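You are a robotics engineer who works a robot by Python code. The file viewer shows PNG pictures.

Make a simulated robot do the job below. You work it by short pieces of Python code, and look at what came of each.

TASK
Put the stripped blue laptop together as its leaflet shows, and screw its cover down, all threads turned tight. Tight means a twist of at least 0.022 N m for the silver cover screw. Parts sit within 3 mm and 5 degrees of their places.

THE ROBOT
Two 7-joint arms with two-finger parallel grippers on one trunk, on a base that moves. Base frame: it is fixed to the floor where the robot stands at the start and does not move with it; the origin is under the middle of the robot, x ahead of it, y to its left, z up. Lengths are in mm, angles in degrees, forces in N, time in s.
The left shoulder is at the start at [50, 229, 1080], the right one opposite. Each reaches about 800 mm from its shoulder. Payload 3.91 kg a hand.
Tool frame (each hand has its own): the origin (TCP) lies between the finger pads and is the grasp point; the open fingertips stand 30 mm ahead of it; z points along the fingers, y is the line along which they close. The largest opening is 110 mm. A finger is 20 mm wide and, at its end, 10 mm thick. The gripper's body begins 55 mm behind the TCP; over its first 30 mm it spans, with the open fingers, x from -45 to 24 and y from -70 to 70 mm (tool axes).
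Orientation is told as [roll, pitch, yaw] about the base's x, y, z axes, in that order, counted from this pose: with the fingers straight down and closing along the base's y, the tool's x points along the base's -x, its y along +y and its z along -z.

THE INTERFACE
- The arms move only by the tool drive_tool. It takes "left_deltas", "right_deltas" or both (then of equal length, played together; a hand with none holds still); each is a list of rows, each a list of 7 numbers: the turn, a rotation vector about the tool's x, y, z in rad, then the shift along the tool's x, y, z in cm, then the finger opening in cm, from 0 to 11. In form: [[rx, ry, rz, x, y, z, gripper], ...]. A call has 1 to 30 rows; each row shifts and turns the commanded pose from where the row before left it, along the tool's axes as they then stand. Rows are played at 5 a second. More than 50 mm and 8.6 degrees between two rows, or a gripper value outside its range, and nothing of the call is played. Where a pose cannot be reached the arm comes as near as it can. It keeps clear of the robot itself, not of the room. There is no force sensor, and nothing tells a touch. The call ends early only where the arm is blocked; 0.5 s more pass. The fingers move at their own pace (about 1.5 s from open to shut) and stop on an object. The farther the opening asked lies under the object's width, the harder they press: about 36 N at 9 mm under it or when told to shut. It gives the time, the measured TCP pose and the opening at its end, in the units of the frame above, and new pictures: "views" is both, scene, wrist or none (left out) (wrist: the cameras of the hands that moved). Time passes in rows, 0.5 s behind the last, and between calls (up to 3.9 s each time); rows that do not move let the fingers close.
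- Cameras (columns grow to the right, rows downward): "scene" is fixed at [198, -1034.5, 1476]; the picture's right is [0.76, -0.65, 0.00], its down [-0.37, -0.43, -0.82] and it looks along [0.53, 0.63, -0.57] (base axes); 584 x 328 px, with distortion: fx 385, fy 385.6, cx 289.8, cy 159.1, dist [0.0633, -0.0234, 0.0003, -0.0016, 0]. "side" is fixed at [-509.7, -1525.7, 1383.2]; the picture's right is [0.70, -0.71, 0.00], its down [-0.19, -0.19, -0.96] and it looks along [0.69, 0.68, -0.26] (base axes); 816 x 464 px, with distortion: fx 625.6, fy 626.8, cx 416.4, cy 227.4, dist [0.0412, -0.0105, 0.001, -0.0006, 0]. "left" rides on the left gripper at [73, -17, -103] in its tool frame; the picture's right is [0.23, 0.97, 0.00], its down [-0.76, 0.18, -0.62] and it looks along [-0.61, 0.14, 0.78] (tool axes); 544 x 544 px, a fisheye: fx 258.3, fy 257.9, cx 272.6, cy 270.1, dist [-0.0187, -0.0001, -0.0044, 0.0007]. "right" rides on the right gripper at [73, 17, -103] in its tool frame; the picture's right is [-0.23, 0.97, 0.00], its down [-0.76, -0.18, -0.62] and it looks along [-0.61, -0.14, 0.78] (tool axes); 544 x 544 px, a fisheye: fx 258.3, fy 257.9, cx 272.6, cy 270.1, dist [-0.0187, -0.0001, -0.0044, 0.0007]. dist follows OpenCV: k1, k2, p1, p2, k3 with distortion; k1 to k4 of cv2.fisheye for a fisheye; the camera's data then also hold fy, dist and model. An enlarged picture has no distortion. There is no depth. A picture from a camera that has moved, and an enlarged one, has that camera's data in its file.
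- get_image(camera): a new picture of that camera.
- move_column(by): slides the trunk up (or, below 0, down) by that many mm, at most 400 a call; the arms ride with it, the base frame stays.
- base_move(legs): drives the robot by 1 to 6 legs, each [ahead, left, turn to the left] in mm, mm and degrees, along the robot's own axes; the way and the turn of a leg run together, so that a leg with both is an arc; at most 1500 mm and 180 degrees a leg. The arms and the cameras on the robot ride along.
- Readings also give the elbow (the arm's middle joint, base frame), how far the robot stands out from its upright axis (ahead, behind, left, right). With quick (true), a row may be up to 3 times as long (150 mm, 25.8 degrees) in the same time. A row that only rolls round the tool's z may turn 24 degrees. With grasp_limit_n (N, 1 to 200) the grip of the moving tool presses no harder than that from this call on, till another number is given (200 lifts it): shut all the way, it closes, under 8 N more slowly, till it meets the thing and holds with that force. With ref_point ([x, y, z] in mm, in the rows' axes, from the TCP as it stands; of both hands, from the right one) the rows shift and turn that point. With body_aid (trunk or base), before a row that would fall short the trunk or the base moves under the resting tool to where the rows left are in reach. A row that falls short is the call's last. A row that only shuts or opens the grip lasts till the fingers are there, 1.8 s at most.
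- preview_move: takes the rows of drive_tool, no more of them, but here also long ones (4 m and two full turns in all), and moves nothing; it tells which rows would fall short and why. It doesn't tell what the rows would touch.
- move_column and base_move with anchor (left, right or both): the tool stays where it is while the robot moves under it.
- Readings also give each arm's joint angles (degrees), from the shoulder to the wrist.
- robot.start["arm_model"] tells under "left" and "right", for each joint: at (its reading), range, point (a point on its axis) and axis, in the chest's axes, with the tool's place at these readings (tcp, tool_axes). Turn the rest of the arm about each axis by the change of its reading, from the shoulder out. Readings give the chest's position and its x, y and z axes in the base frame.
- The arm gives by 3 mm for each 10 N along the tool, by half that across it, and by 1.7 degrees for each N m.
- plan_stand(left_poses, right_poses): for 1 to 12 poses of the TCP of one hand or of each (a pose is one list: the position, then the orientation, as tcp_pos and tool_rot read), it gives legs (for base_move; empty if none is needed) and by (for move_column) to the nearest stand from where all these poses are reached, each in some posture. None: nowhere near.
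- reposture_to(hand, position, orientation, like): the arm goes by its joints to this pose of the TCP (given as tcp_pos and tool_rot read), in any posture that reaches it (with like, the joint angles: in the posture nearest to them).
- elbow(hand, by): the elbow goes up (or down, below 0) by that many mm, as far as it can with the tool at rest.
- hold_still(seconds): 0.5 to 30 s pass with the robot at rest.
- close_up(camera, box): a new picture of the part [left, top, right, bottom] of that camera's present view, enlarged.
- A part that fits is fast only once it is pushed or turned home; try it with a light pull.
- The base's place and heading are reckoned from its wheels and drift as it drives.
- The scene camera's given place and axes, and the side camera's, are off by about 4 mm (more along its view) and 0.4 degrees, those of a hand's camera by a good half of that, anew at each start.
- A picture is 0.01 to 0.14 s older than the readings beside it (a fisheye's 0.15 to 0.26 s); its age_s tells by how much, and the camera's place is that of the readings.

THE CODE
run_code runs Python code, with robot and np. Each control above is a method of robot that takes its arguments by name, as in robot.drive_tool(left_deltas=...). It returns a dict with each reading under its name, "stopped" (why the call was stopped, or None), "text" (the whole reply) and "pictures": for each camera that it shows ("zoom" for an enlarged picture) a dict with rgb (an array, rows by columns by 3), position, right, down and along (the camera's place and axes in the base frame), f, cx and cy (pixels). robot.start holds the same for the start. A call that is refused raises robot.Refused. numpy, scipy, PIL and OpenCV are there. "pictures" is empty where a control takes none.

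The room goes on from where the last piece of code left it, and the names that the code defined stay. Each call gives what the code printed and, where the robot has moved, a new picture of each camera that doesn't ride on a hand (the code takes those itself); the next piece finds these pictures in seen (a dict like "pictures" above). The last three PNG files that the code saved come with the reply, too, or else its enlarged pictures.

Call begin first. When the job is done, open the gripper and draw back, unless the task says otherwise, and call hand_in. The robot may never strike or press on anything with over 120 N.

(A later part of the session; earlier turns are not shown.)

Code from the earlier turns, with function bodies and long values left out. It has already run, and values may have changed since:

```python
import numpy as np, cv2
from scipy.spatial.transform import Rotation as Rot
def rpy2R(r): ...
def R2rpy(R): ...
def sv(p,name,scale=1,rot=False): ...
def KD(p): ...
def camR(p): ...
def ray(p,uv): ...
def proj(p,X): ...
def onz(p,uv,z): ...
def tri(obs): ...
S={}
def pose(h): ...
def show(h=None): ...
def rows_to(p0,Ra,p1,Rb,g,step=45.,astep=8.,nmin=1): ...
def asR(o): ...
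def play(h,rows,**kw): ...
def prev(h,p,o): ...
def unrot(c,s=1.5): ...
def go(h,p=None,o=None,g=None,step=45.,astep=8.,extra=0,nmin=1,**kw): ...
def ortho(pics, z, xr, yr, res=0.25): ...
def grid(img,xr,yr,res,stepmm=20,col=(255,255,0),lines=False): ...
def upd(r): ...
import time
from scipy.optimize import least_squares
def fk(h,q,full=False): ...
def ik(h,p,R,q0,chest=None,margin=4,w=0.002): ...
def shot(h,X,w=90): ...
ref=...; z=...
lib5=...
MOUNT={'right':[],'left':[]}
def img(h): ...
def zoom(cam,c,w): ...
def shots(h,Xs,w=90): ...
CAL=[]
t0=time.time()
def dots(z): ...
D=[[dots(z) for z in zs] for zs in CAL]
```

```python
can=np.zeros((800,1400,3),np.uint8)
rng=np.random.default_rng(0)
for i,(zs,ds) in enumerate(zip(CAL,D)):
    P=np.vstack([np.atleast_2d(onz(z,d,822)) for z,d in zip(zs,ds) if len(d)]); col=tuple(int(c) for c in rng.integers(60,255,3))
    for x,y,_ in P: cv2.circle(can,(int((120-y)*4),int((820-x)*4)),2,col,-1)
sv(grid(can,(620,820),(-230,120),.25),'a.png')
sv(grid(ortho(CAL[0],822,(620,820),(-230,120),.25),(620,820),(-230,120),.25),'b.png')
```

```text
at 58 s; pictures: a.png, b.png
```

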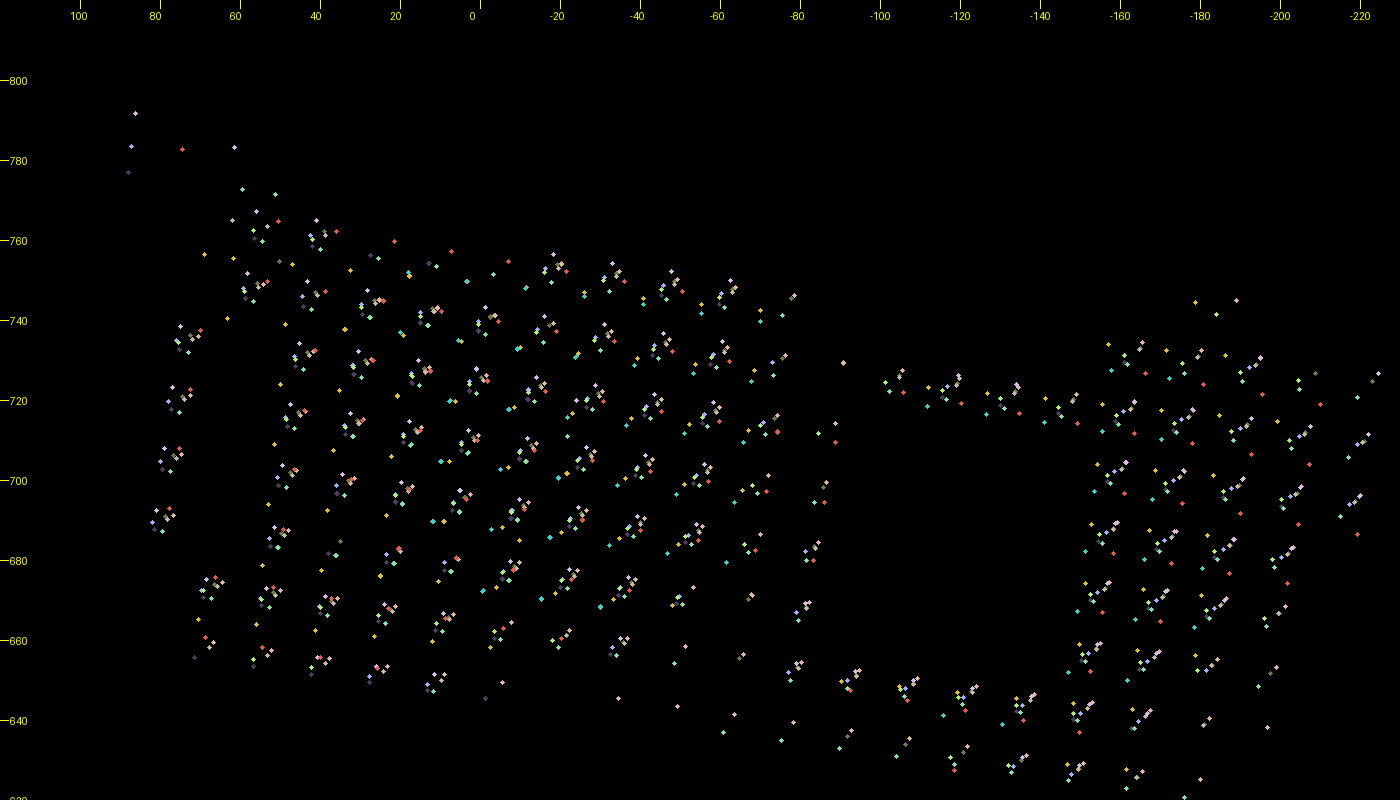

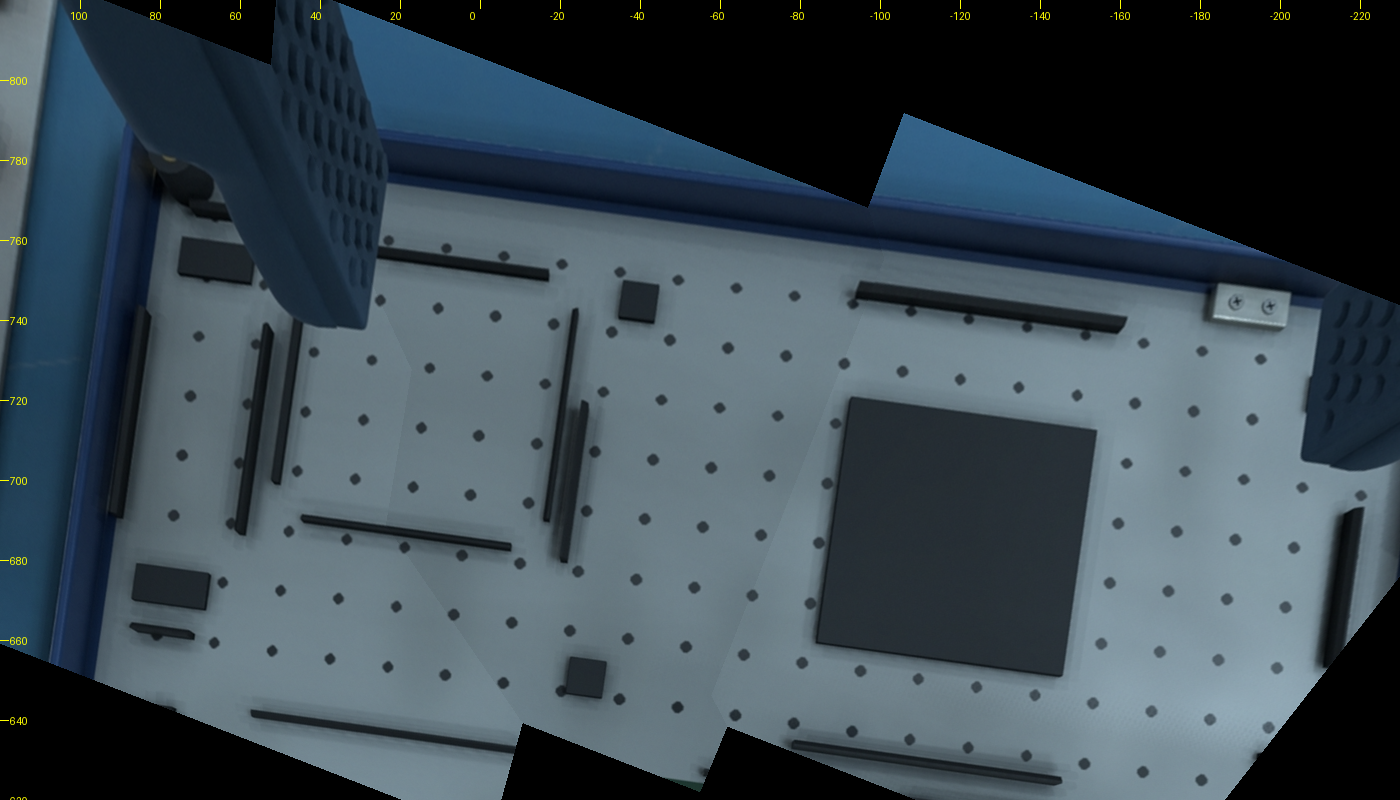

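```python
def corr(z,c):
    # c: 3 shift (camera axes), 3 rotvec (camera axes)
    Rc=camR(z).T; u,s,vt=np.linalg.svd(Rc); Rc=u@vt
    q=dict(z); q['position']=np.array(z['position'])+Rc@c[:3]; Rn=Rc@Rot.from_rotvec(c[3:6]).as_matrix()
    q['right'],q['down'],q['along']=Rn.T; return q
def gridres(v,views,assign=None):
    c=v[:6];zf,ox,oy,th,pu,pv=v[6:12]
    res=[];asg=[]
    for k,i in enumerate(views):
        P=np.vstack([np.atleast_2d(onz(corr(z,c),d,zf)) for z,d in zip(CAL[i],D[i]) if len(d)])[:,:2]-[ox,oy]
        U=P@np.array([[np.cos(th),-np.sin(th)],[np.sin(th),np.cos(th)]])
        a=np.round(U/[pu,pv]) if assign is None else assign[k]
        res.append(U-a*[pu,pv]);asg.append(a)
    return res,asg
v=np.array([0,0,0,0,0,0,822,705.5,-43,np.radians(-7.8),14.8,14.6])
for views in ([0],[0,1,2,3,4,5],[0,1,2,3,4,5,6,10],list(range(11)),list(range(11))):
    for it in range(3):
        res,asg=gridres(v,views)
        pw=np.array([.3,.3,.3,200,200,200,.05,0,0,0,0,0]) if len(views)>1 else np.array([30,30,30,2e4,2e4,2e4,30,0,0,0,0,0])
        v0=np.r_[np.zeros(6),822,np.zeros(5)]
        s=least_squares(lambda v:np.r_[np.vstack(gridres(v,views,asg)[0]).ravel(),(v-v0)*pw],v,loss='soft_l1',f_scale=0.5,x_scale=[1,1,1,.005,.005,.005,1,1,1,.005,.1,.1]); v=s.x
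    print(v[:3],np.degrees(v[3:6]),v[6:9],np.degrees(v[9]),v[10:])
res,asg=gridres(v,views)
for i,r_ in enumerate(res): print(i,len(r_),np.median(r_,0),np.median(np.abs(r_-np.median(r_,0)),0))
```

```text
[ 0. -0.  0.] [0. 0. 0.] [822.    705.202 -43.253] -7.860287381283976 [15.103 14.661]
[-4.441  2.408 -2.569] [ 0.682  0.861 -0.556] [832.437 698.29  -41.723] -7.14614244549182 [14.593 14.143]
[-4.115  4.36  -1.33 ] [ 0.652  0.857 -0.382] [832.624 700.783 -42.057] -7.400797087210983 [14.564 14.131]
[-3.522  3.121 -0.869] [ 0.567  0.912 -0.569] [832.78  700.074 -41.368] -7.1190412867277955 [14.476 14.049]
[-3.522  3.121 -0.869] [ 0.567  0.912 -0.569] [832.78  700.074 -41.368] -7.119040705325026 [14.476 14.049]
0 157 [ 0.287 -0.76 ] [0.192 0.523]
1 120 [1.774 0.414] [0.099 0.16 ]
2 105 [-0.296  0.026] [0.127 0.312]
3 100 [ 0.32  -0.391] [0.231 0.273]
4 112 [-0.523 -0.152] [0.129 0.296]
5 111 [-0.049  0.186] [0.166 0.146]
6 106 [-0.487 -0.828] [0.146 0.089]
7 120 [-1.575  0.396] [1.787 1.048]
8 150 [ 0.064 -0.04 ] [0.096 0.153]
9 72 [0.175 0.485] [0.135 0.234]
10 119 [0.321 0.423] [1.588 0.696]
at 58 s; pictures: none, as the robot has not moved
```

```python
ims=[grid(ortho([corr(z,v[:6]) for z in zs],v[6],(630,770),(-200,80),.6),(630,770),(-200,80),.6,20,lines=True) for zs in CAL]
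ims.append(ims[0]*0)
sv(np.vstack([np.hstack(ims[i*3:i*3+3]) for i in range(4)]),'a.png')
```

```text
at 58 s; pictures: a.png
```

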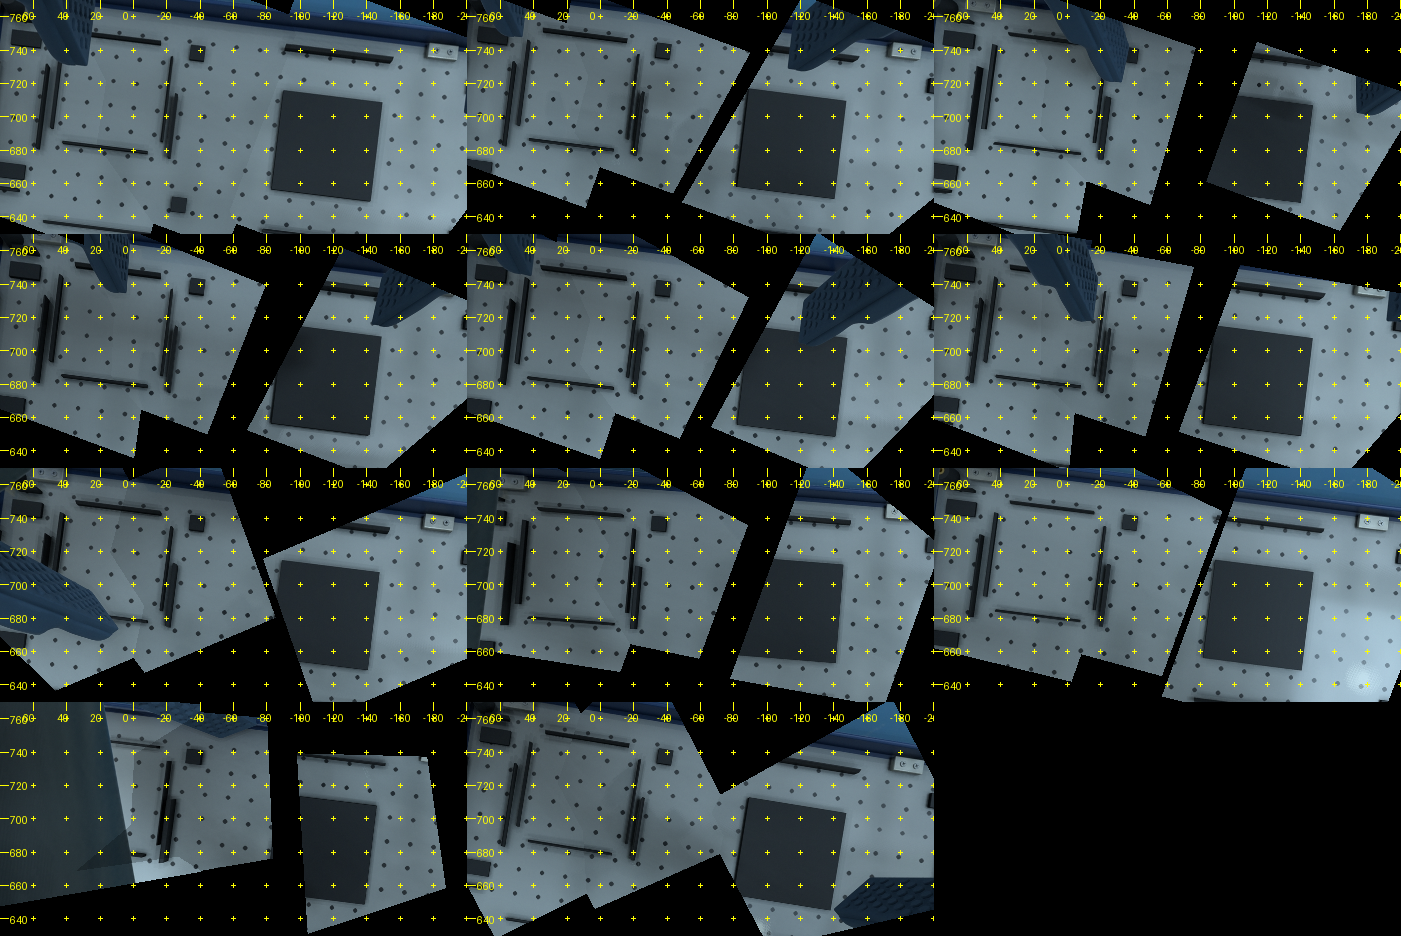

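```python
def settle(t=0.7): return upd(robot.hold_still(seconds=t))
CAL=[]
t0=time.time()
for p,o in [([700,-60,930],[0,0,-50]),([660,-60,1000],[0,0,-8]),([720,-20,900],[0,0,-8]),([720,-60,900],[0,15,-8]),([700,-60,900],[0,-10,-8]),([700,-60,920],[15,0,-8]),([700,-60,920],[-15,0,-8]),([700,-60,920],[0,0,35]),([700,-20,900],[0,0,82]),([700,-20,960],[0,15,82]),([700,-30,900],[10,0,110]),([700,-30,900],[0,0,50])]:
    go('right',p,o); settle(1.0)
    zs=shots('right',[[715,10,830],[690,-140,830]],130); CAL.append(zs)
D=[[dots(z) for z in zs] for zs in CAL]
print(time.time()-t0)
views=list(range(len(CAL)))
for it in range(3):
    res,asg=gridres(v,views)
    s=least_squares(lambda v:np.r_[np.vstack(gridres(v,views,asg)[0]).ravel(),(v-v0)*pw],v,loss='soft_l1',f_scale=0.5,x_scale=[1,1,1,.005,.005,.005,1,1,1,.005,.1,.1]); v=s.x
print(v[:3],np.degrees(v[3:6]),v[6:9],np.degrees(v[9]),v[10:])
res,asg=gridres(v,views)
for i,r_ in enumerate(res): print(i,len(r_),np.median(r_,0),np.median(np.abs(r_-np.median(r_,0)),0))
```

```text
49.71832609176636
[-0.86   0.767 -1.722] [-0.014  0.267 -0.546] [830.361 700.462 -40.453] -7.3851547092684395 [14.668 14.202]
0 105 [ 0.467 -0.075] [0.108 0.099]
1 123 [-0.113 -0.356] [0.102 0.303]
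2 90 [-0.214 -0.116] [0.047 0.057]
3 89 [ 0.339 -0.524] [0.069 0.091]
4 83 [0.033 0.311] [0.247 0.147]
5 94 [-0.337  0.457] [0.099 0.236]
6 93 [-0.696  0.43 ] [0.157 0.229]
7 92 [ 0.477 -0.089] [0.048 0.148]
8 60 [ 0.593 -0.137] [0.076 0.068]
9 112 [-0.498 -0.419] [0.125 0.093]
10 58 [-0.185  0.538] [0.082 0.146]
11 81 [0.579 0.474] [0.221 0.128]
at 85 s; pictures: scene, side, 191_zoom.png, 195_zoom.png, 196_zoom.png
```

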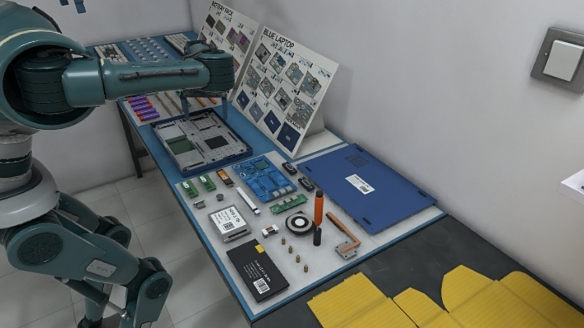

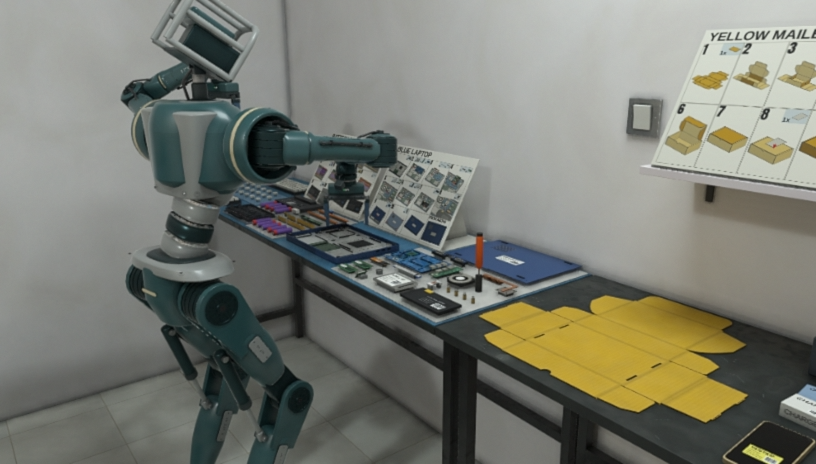

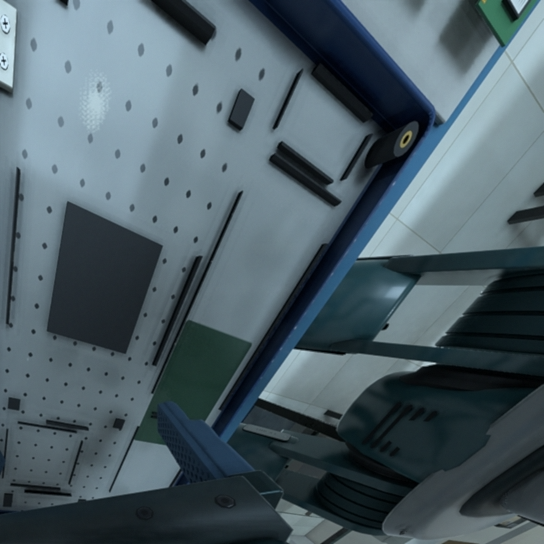

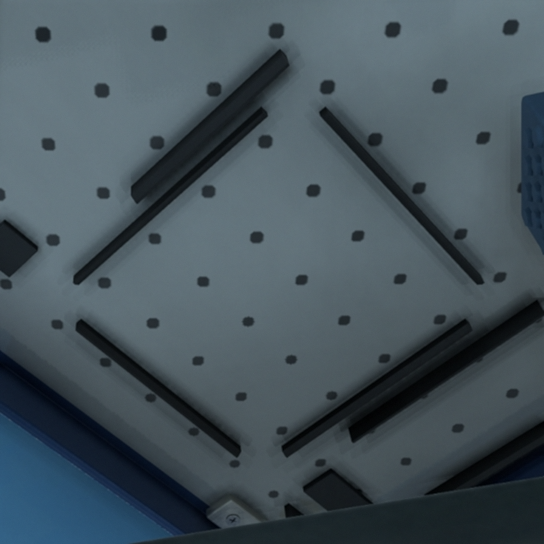

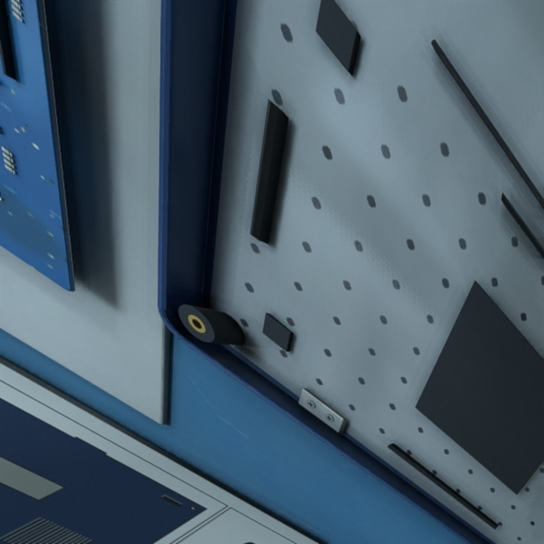

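```python
CC={'right':v[:6].copy(),'left':np.zeros(6)}
GV=v[6:].copy()
def gridpts(a,g=None):
    zf,ox,oy,th,pu,pv=GV if g is None else g
    U=a*[pu,pv]; P=U@np.array([[np.cos(th),-np.sin(th)],[np.sin(th),np.cos(th)]]).T+[ox,oy]
    return np.c_[P,np.full(len(P),zf)]
def wcorr(z,w):
    q=dict(z); q['position']=np.array(z['position'])+w[:3]; Rn=Rot.from_rotvec(w[3:6]).as_matrix()@camR(z).T
    q['right'],q['down'],q['along']=Rn.T; return q
for i in views:
    X=gridpts(asg[i])
    def f(w):
        P=np.vstack([np.atleast_2d(onz(wcorr(corr(z,CC['right']),w),d,GV[0])) for z,d in zip(CAL[i],D[i]) if len(d)])
        return (P-X)[:,:2].ravel()
    s=least_squares(f,np.zeros(6),loss='soft_l1',f_scale=.1,x_scale=[1,1,1,.005,.005,.005])
    print(i,s.x[:3],np.degrees(s.x[3:]),np.median(np.abs(s.fun)))
M=MOUNT['right']; print(len(M),np.mean([m[0] for m in M],0),np.std([m[0] for m in M],0)); Rm=Rot.from_matrix([m[1] for m in M]); print(Rm.mean().as_matrix().T, np.degrees((Rm.mean().inv()*Rm).as_rotvec()).std(0))
```

```text
0 [-0.489 -0.817  0.739] [ 0.268 -0.001  0.002] 0.04436671861836183
1 [ 0.593 -0.216 -1.053] [0.068 0.01  0.046] 0.04500644984681834
2 [ 0.757 -0.081  0.207] [0.055 0.171 0.004] 0.045585869332612106
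3 [ 0.573  0.752 -0.176] [-0.045  0.242  0.028] 0.04425363056874687
4 [ 0.087 -0.861  0.778] [ 0.218  0.11  -0.046] 0.04361776117932337
5 [ 1.104 -0.678  0.981] [0.015 0.301 0.057] 0.050103415229951764
6 [ 0.237 -0.792  0.664] [ 0.099 -0.04   0.052] 0.05503823644045269
7 [ 0.252  0.382 -0.201] [-0.051  0.167 -0.027] 0.042403583775737275
8 [0.124 0.357 0.628] [-0.093  0.253  0.001] 0.03814861177806961
9 [-0.388  0.943  0.452] [-0.136 -0.199 -0.033] 0.047304338929421874
10 [0.223 0.604 0.892] [-0.382  0.007  0.042] 0.06013221208526787
11 [-0.325 -0.008 -0.189] [-0.125  0.057  0.103] 0.045400763326341576
23 [  72.263   17.085 -103.18 ] [0.879 0.988 0.868]
[[-0.228  0.974  0.   ]
 [-0.762 -0.178 -0.623]
 [-0.607 -0.142  0.782]] [0.075 0.074 0.071]
at 85 s; pictures: none, as the robot has not moved
```

```python
lib6 = r'''
WR=Rot.from_euler('z',-7.39,degrees=True).as_matrix(); WO=np.array([665.,-60.,0.])
def b2w(p): return (np.array(p,float)-WO)@WR
def w2b(p): return np.array(p,float)@WR.T+WO
def picW(z,cam):
    q=corr(z,CC[cam]) if cam in CC else dict(z)
    q['position']=b2w(q['position'])
    for k in('right','down','along'): q[k]=np.array(q[k])@WR
    q['cam']=cam
    return q
def rawpose(h): return b2w(S[h+'_tcp_pos']), WR.T@rpy2R(S[h+'_tool_rot'])
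pose=rawpose
def show(h=None):
    for hh in ([h] if h else ['left','right']):
        p,R=rawpose(hh)
        print(hh,np.round(p,1),np.round(R2rpy(R),1),'open',S[hh+'_opening'],'J',np.round(S[hh+'_joint angles']).astype(int),'elb z %.0f'%S[hh+'_elbow'][2],'t',S['time'])
MP={'right':np.array([73,17,-103.]),'left':np.array([73,-17,-103.])}
def _mr(s):
    al=np.array([-0.6075,-0.1415*s,0.7816]);al/=np.linalg.norm(al)
    ri=np.array([-17.*s,73,0]);ri/=np.linalg.norm(ri)
    ri-=al*(ri@al);ri/=np.linalg.norm(ri)
    return np.array([ri,np.cross(al,ri),al]).T
MR={'right':_mr(1),'left':_mr(-1)}
def img(h):
    z=robot.get_image(camera=h)['pictures'][h]
    q=picW(z,h)
    if h in MP: q['tcp']=campose(z,h)
    return q
def campose(z,h):
    Rc=camR(z).T;u,s,vt=np.linalg.svd(Rc);Rc=u@vt
    R=Rc@MR[h].T; return b2w(z['position']-R@MP[h]),WR.T@R
def zoom(cam,c,w):
    c=np.array(c,float)
    W,H={'scene':(584,328),'side':(816,464)}.get(cam,(544,544)); hh=w*H/W
    c=np.clip(c,[w/2,hh/2],[W-w/2,H-hh/2])
    z=robot.close_up(camera=cam,box=[float(c[0]-w/2),float(c[1]-hh/2),float(c[0]+w/2),float(c[1]+hh/2)])['pictures']['zoom']
    q=picW(z,cam)
    if cam in MP: q['tcp']=campose(z,cam)
    return q
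def shots(h,Xs,w=90,pp=None):
    pp=img(h) if pp is None else pp
    return [zoom(h,proj(pp,X),w) for X in Xs]
def og(pics,z,xr,yr,res=.25,st=10,lines=False,gam=1.0):
    a=ortho(pics,z,xr,yr,res)
    if gam!=1: a=(255*(a/255.)**gam).astype(np.uint8)
    return grid(a,xr,yr,res,st,lines=lines)
def ikw(h,p,o,q0=None,dz=0,**kw):
    cp=np.array(S['chest position'])+[0,0,dz];cR=np.array(S['chest axes']).T
    return ik(h,w2b(p),WR@asR(o),np.array(S[h+'_joint angles'] if q0 is None else q0,float),(cp,cR),**kw)
'''
open('lib6.py','w').write(lib6); exec(lib6)
print(MR['right'].T)
SV={}
go('right',[60,0,1010],[0,0,0]); settle(1); show('right')
SV['ch0']=shots('right',[[x,y,830] for x in(-55,55) for y in(-110,0,110)],120)
sv(og(SV['ch0'],830.4,(-125,125),(-175,175),.25,10,gam=.8),'a.png')
```

```text
[[-0.227  0.974  0.   ]
 [-0.761 -0.177 -0.624]
 [-0.608 -0.142  0.782]]
right [  60.8   -0.8 1010.4] [-0.1 -0.2 -0. ] open 110.0 J [ 93  26 -90  88  93 -91  75] elb z 1195 t 87.8
at 88 s; pictures: scene, side, a.png
```

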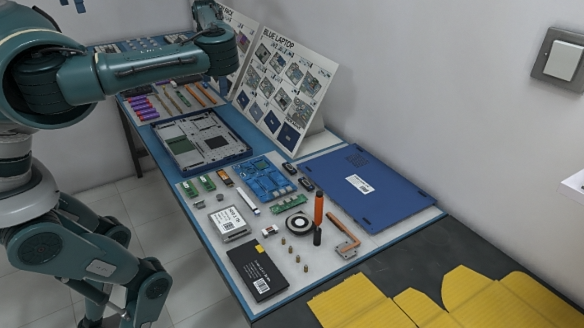

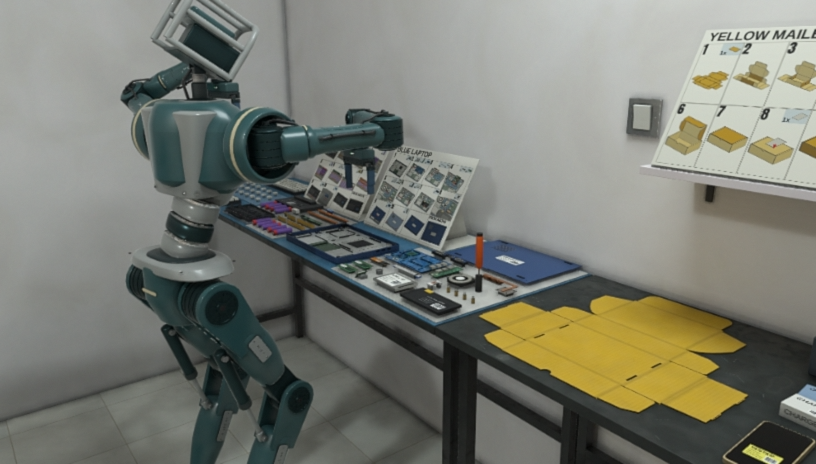

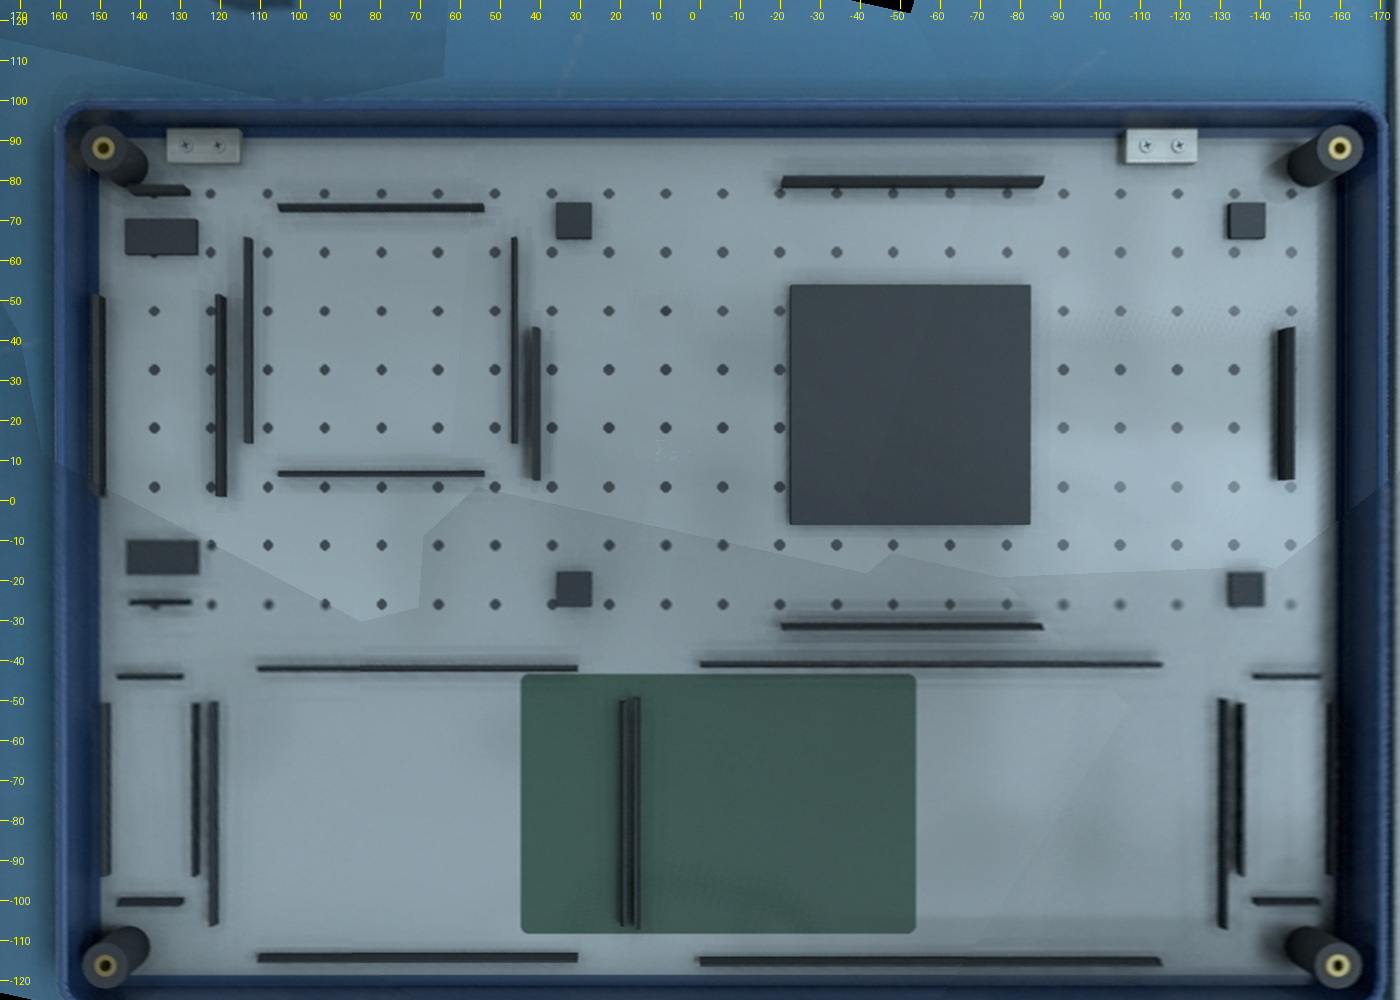

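```python
d=np.array([-14.0,-4.1,0]); WO=w2b(d)
for q in SV['ch0']: q['position']=q['position']-d
go('right',[60,-270,1010],[0,0,0]); settle(1); show('right')
SV['p0']=shots('right',[[x,y,830] for x in(-75,10,95) for y in(-215,-320)],110)
sv(og(SV['p0'],830,(-140,140),(-400,-155),.22,10,gam=.8),'a.png')
go('right',[60,-480,1020],[0,0,0]); settle(1); show('right')
SV['p1']=shots('right',[[x,y,830] for x in(-75,10,95) for y in(-420,-530)],110)
sv(og(SV['p1'],830,(-140,140),(-620,-360),.22,10,gam=.8),'b.png')
```

```text
right [  58.4 -268.  1012. ] [-0.1 -0.2 -0. ] open 110.0 J [ 91  71 -89 108  91 -92  50] elb z 1189 t 91.2
right [  58.8 -479.9 1020.7] [-0.3  0.2  0.1] open 110.0 J [ 88  89 -83  89  90 -95  13] elb z 1187 t 93.7
at 94 s; pictures: scene, side, a.png, b.png
```

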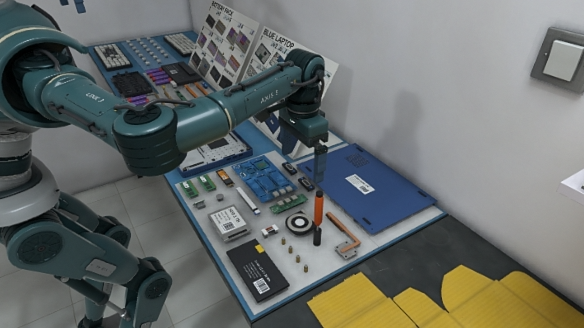

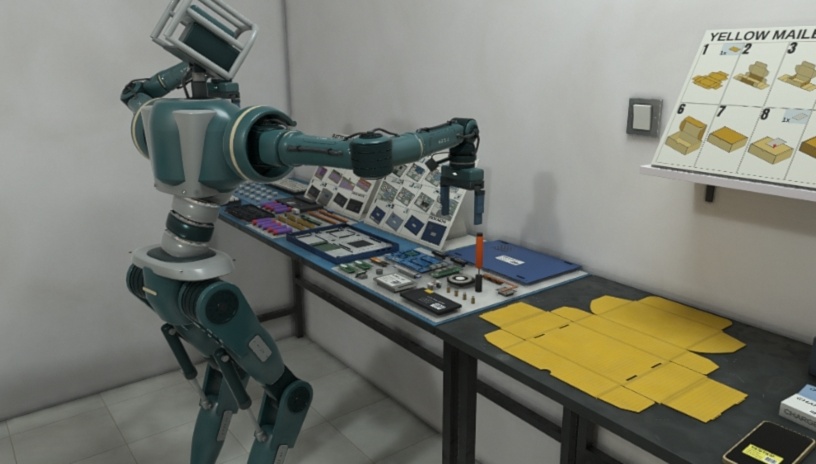

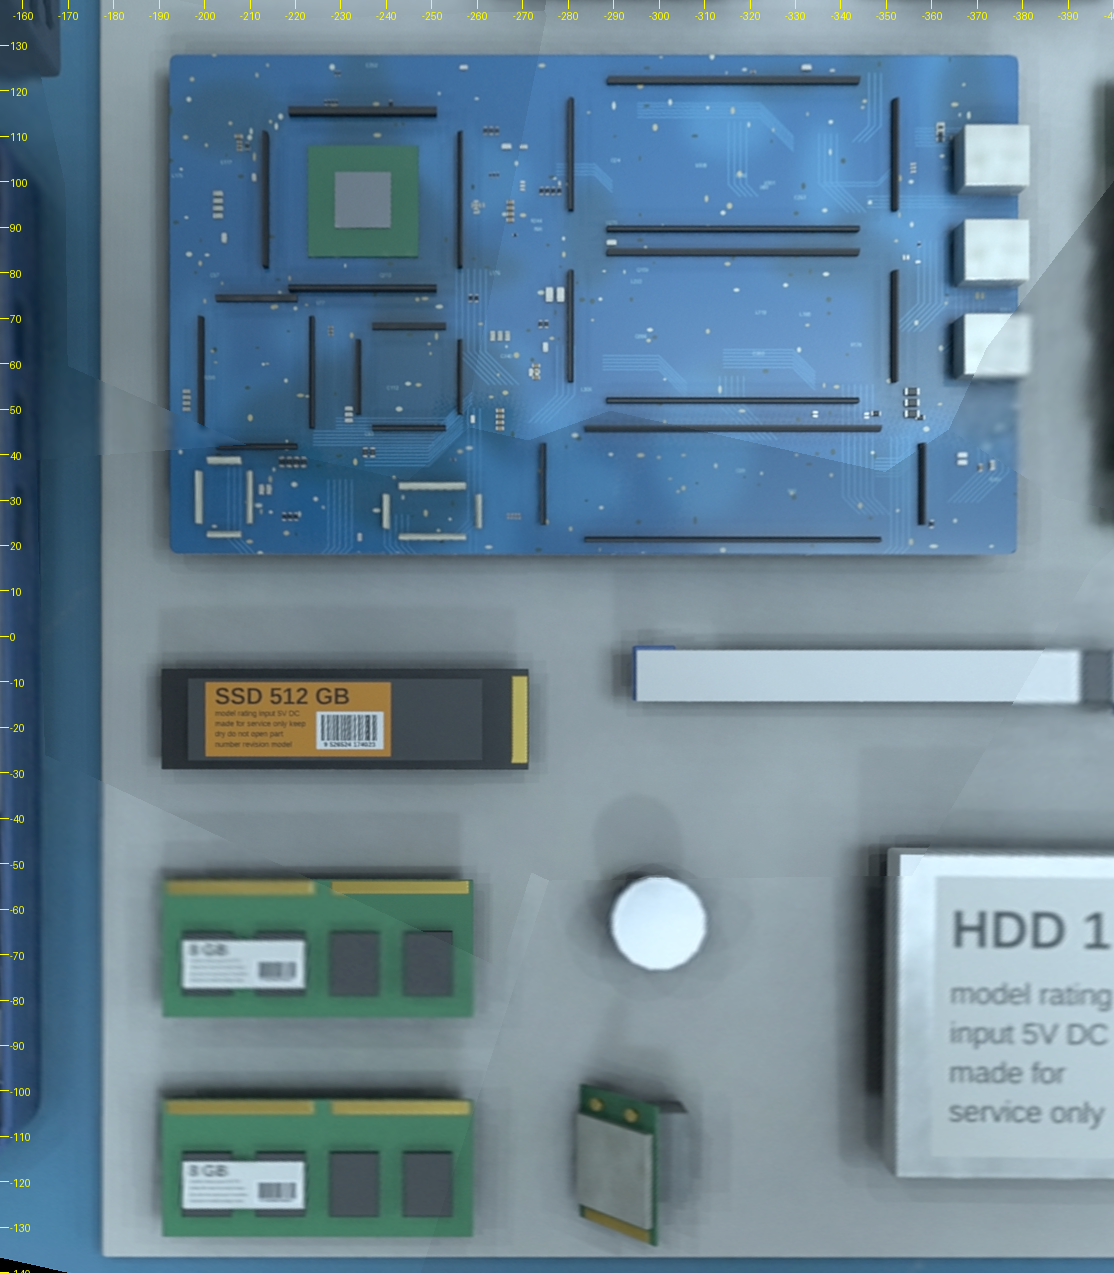

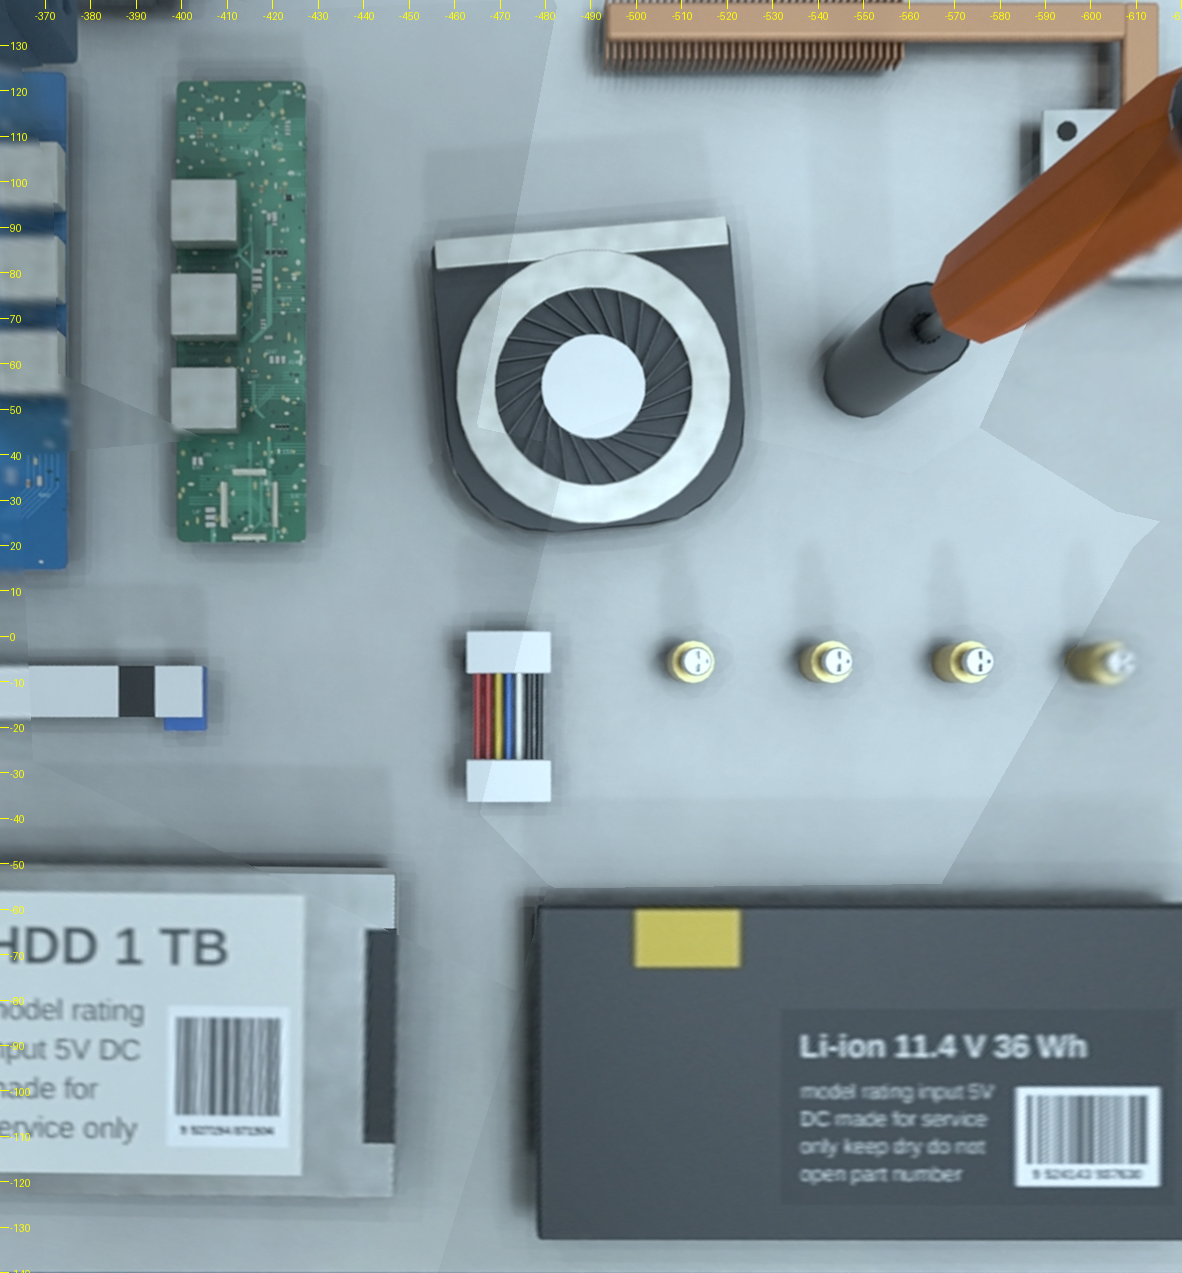

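```python
print(ikw('right',[190,-450,1020],[0,0,0]))
go('right',[170,-450,1020],[0,-10,0]); settle(1); show('right')
SV['p2']=shots('right',[[x,y,830] for x in(150,250,340) for y in(-340,-450,-570)],110)
sv(og(SV['p2'],830,(60,420),(-660,-240),.32,20,gam=.8),'a.png')
sv(img('right'),'b.png',1.5,True)
```

```text
(array([ 89.11 ,  61.24 , -82.133,  52.45 ,  85.334, -95.349,   3.693]), np.float64(1.2376824040476729e-05), array([ 484.172, -493.853, 1183.672]))
right [ 172.1 -449.7 1021.7] [  0.  -10.   -0.2] open 110.0 J [ 86  73 -80  72  85 -85  12] elb z 1184 t 95.8
at 96 s; pictures: scene, side, a.png, b.png
```

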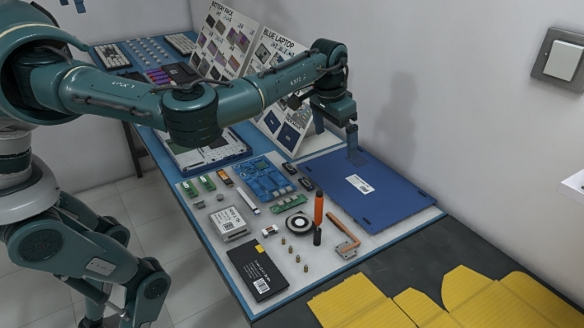

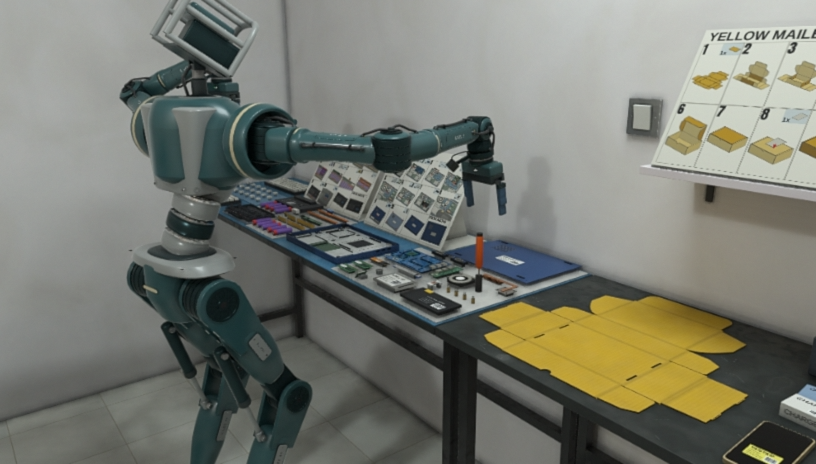

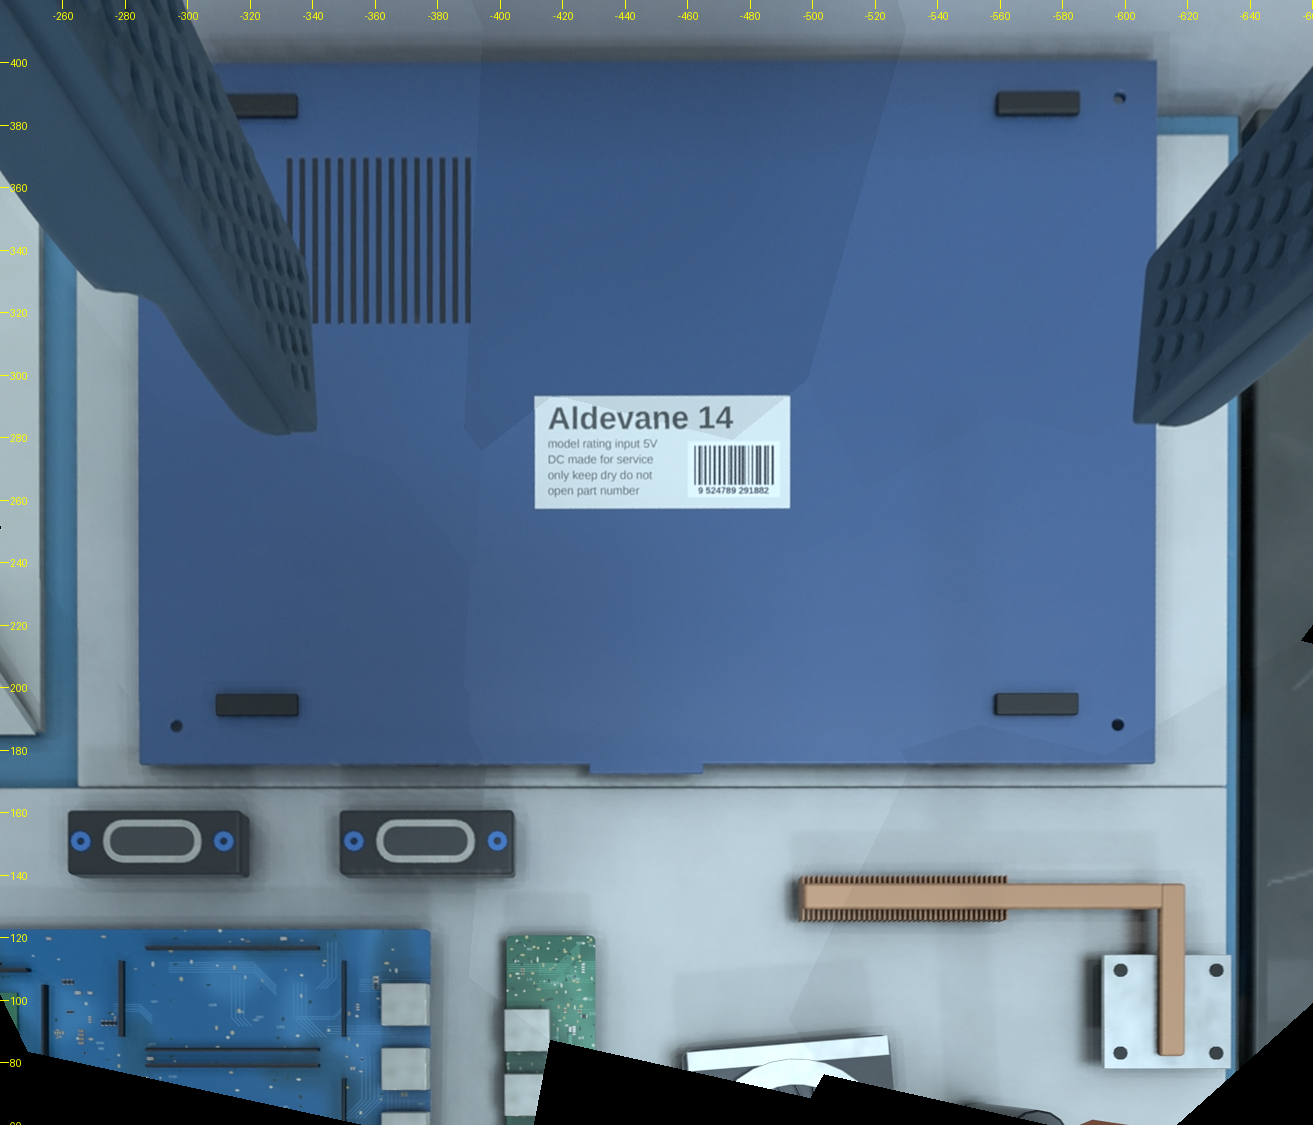

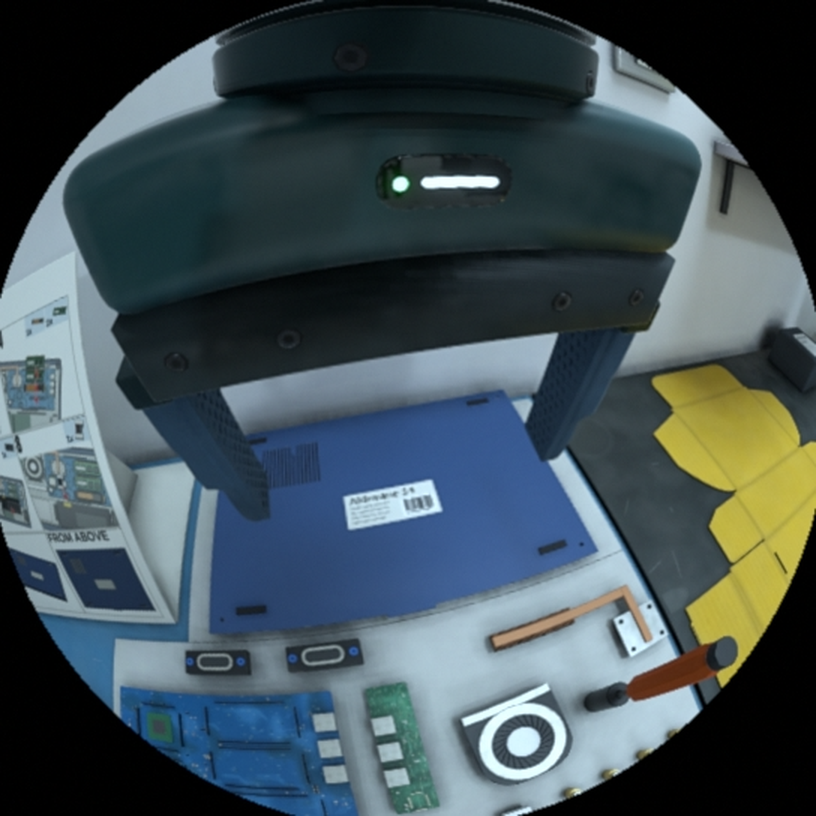

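```python
go('right',[60,-300,1080],[0,0,0]); settle(1)
sdW=img('side'); scW=img('scene')
zs=shots('side',[[-30,-280,835],[20,-540,835],[230,-520,840]],120,sdW)
for n,z in zip('abc',zs): sv(z,n+'.png',1.6)
SV['side']=zs
```

```text
at 98 s; pictures: scene, side, a.png, b.png, c.png
```

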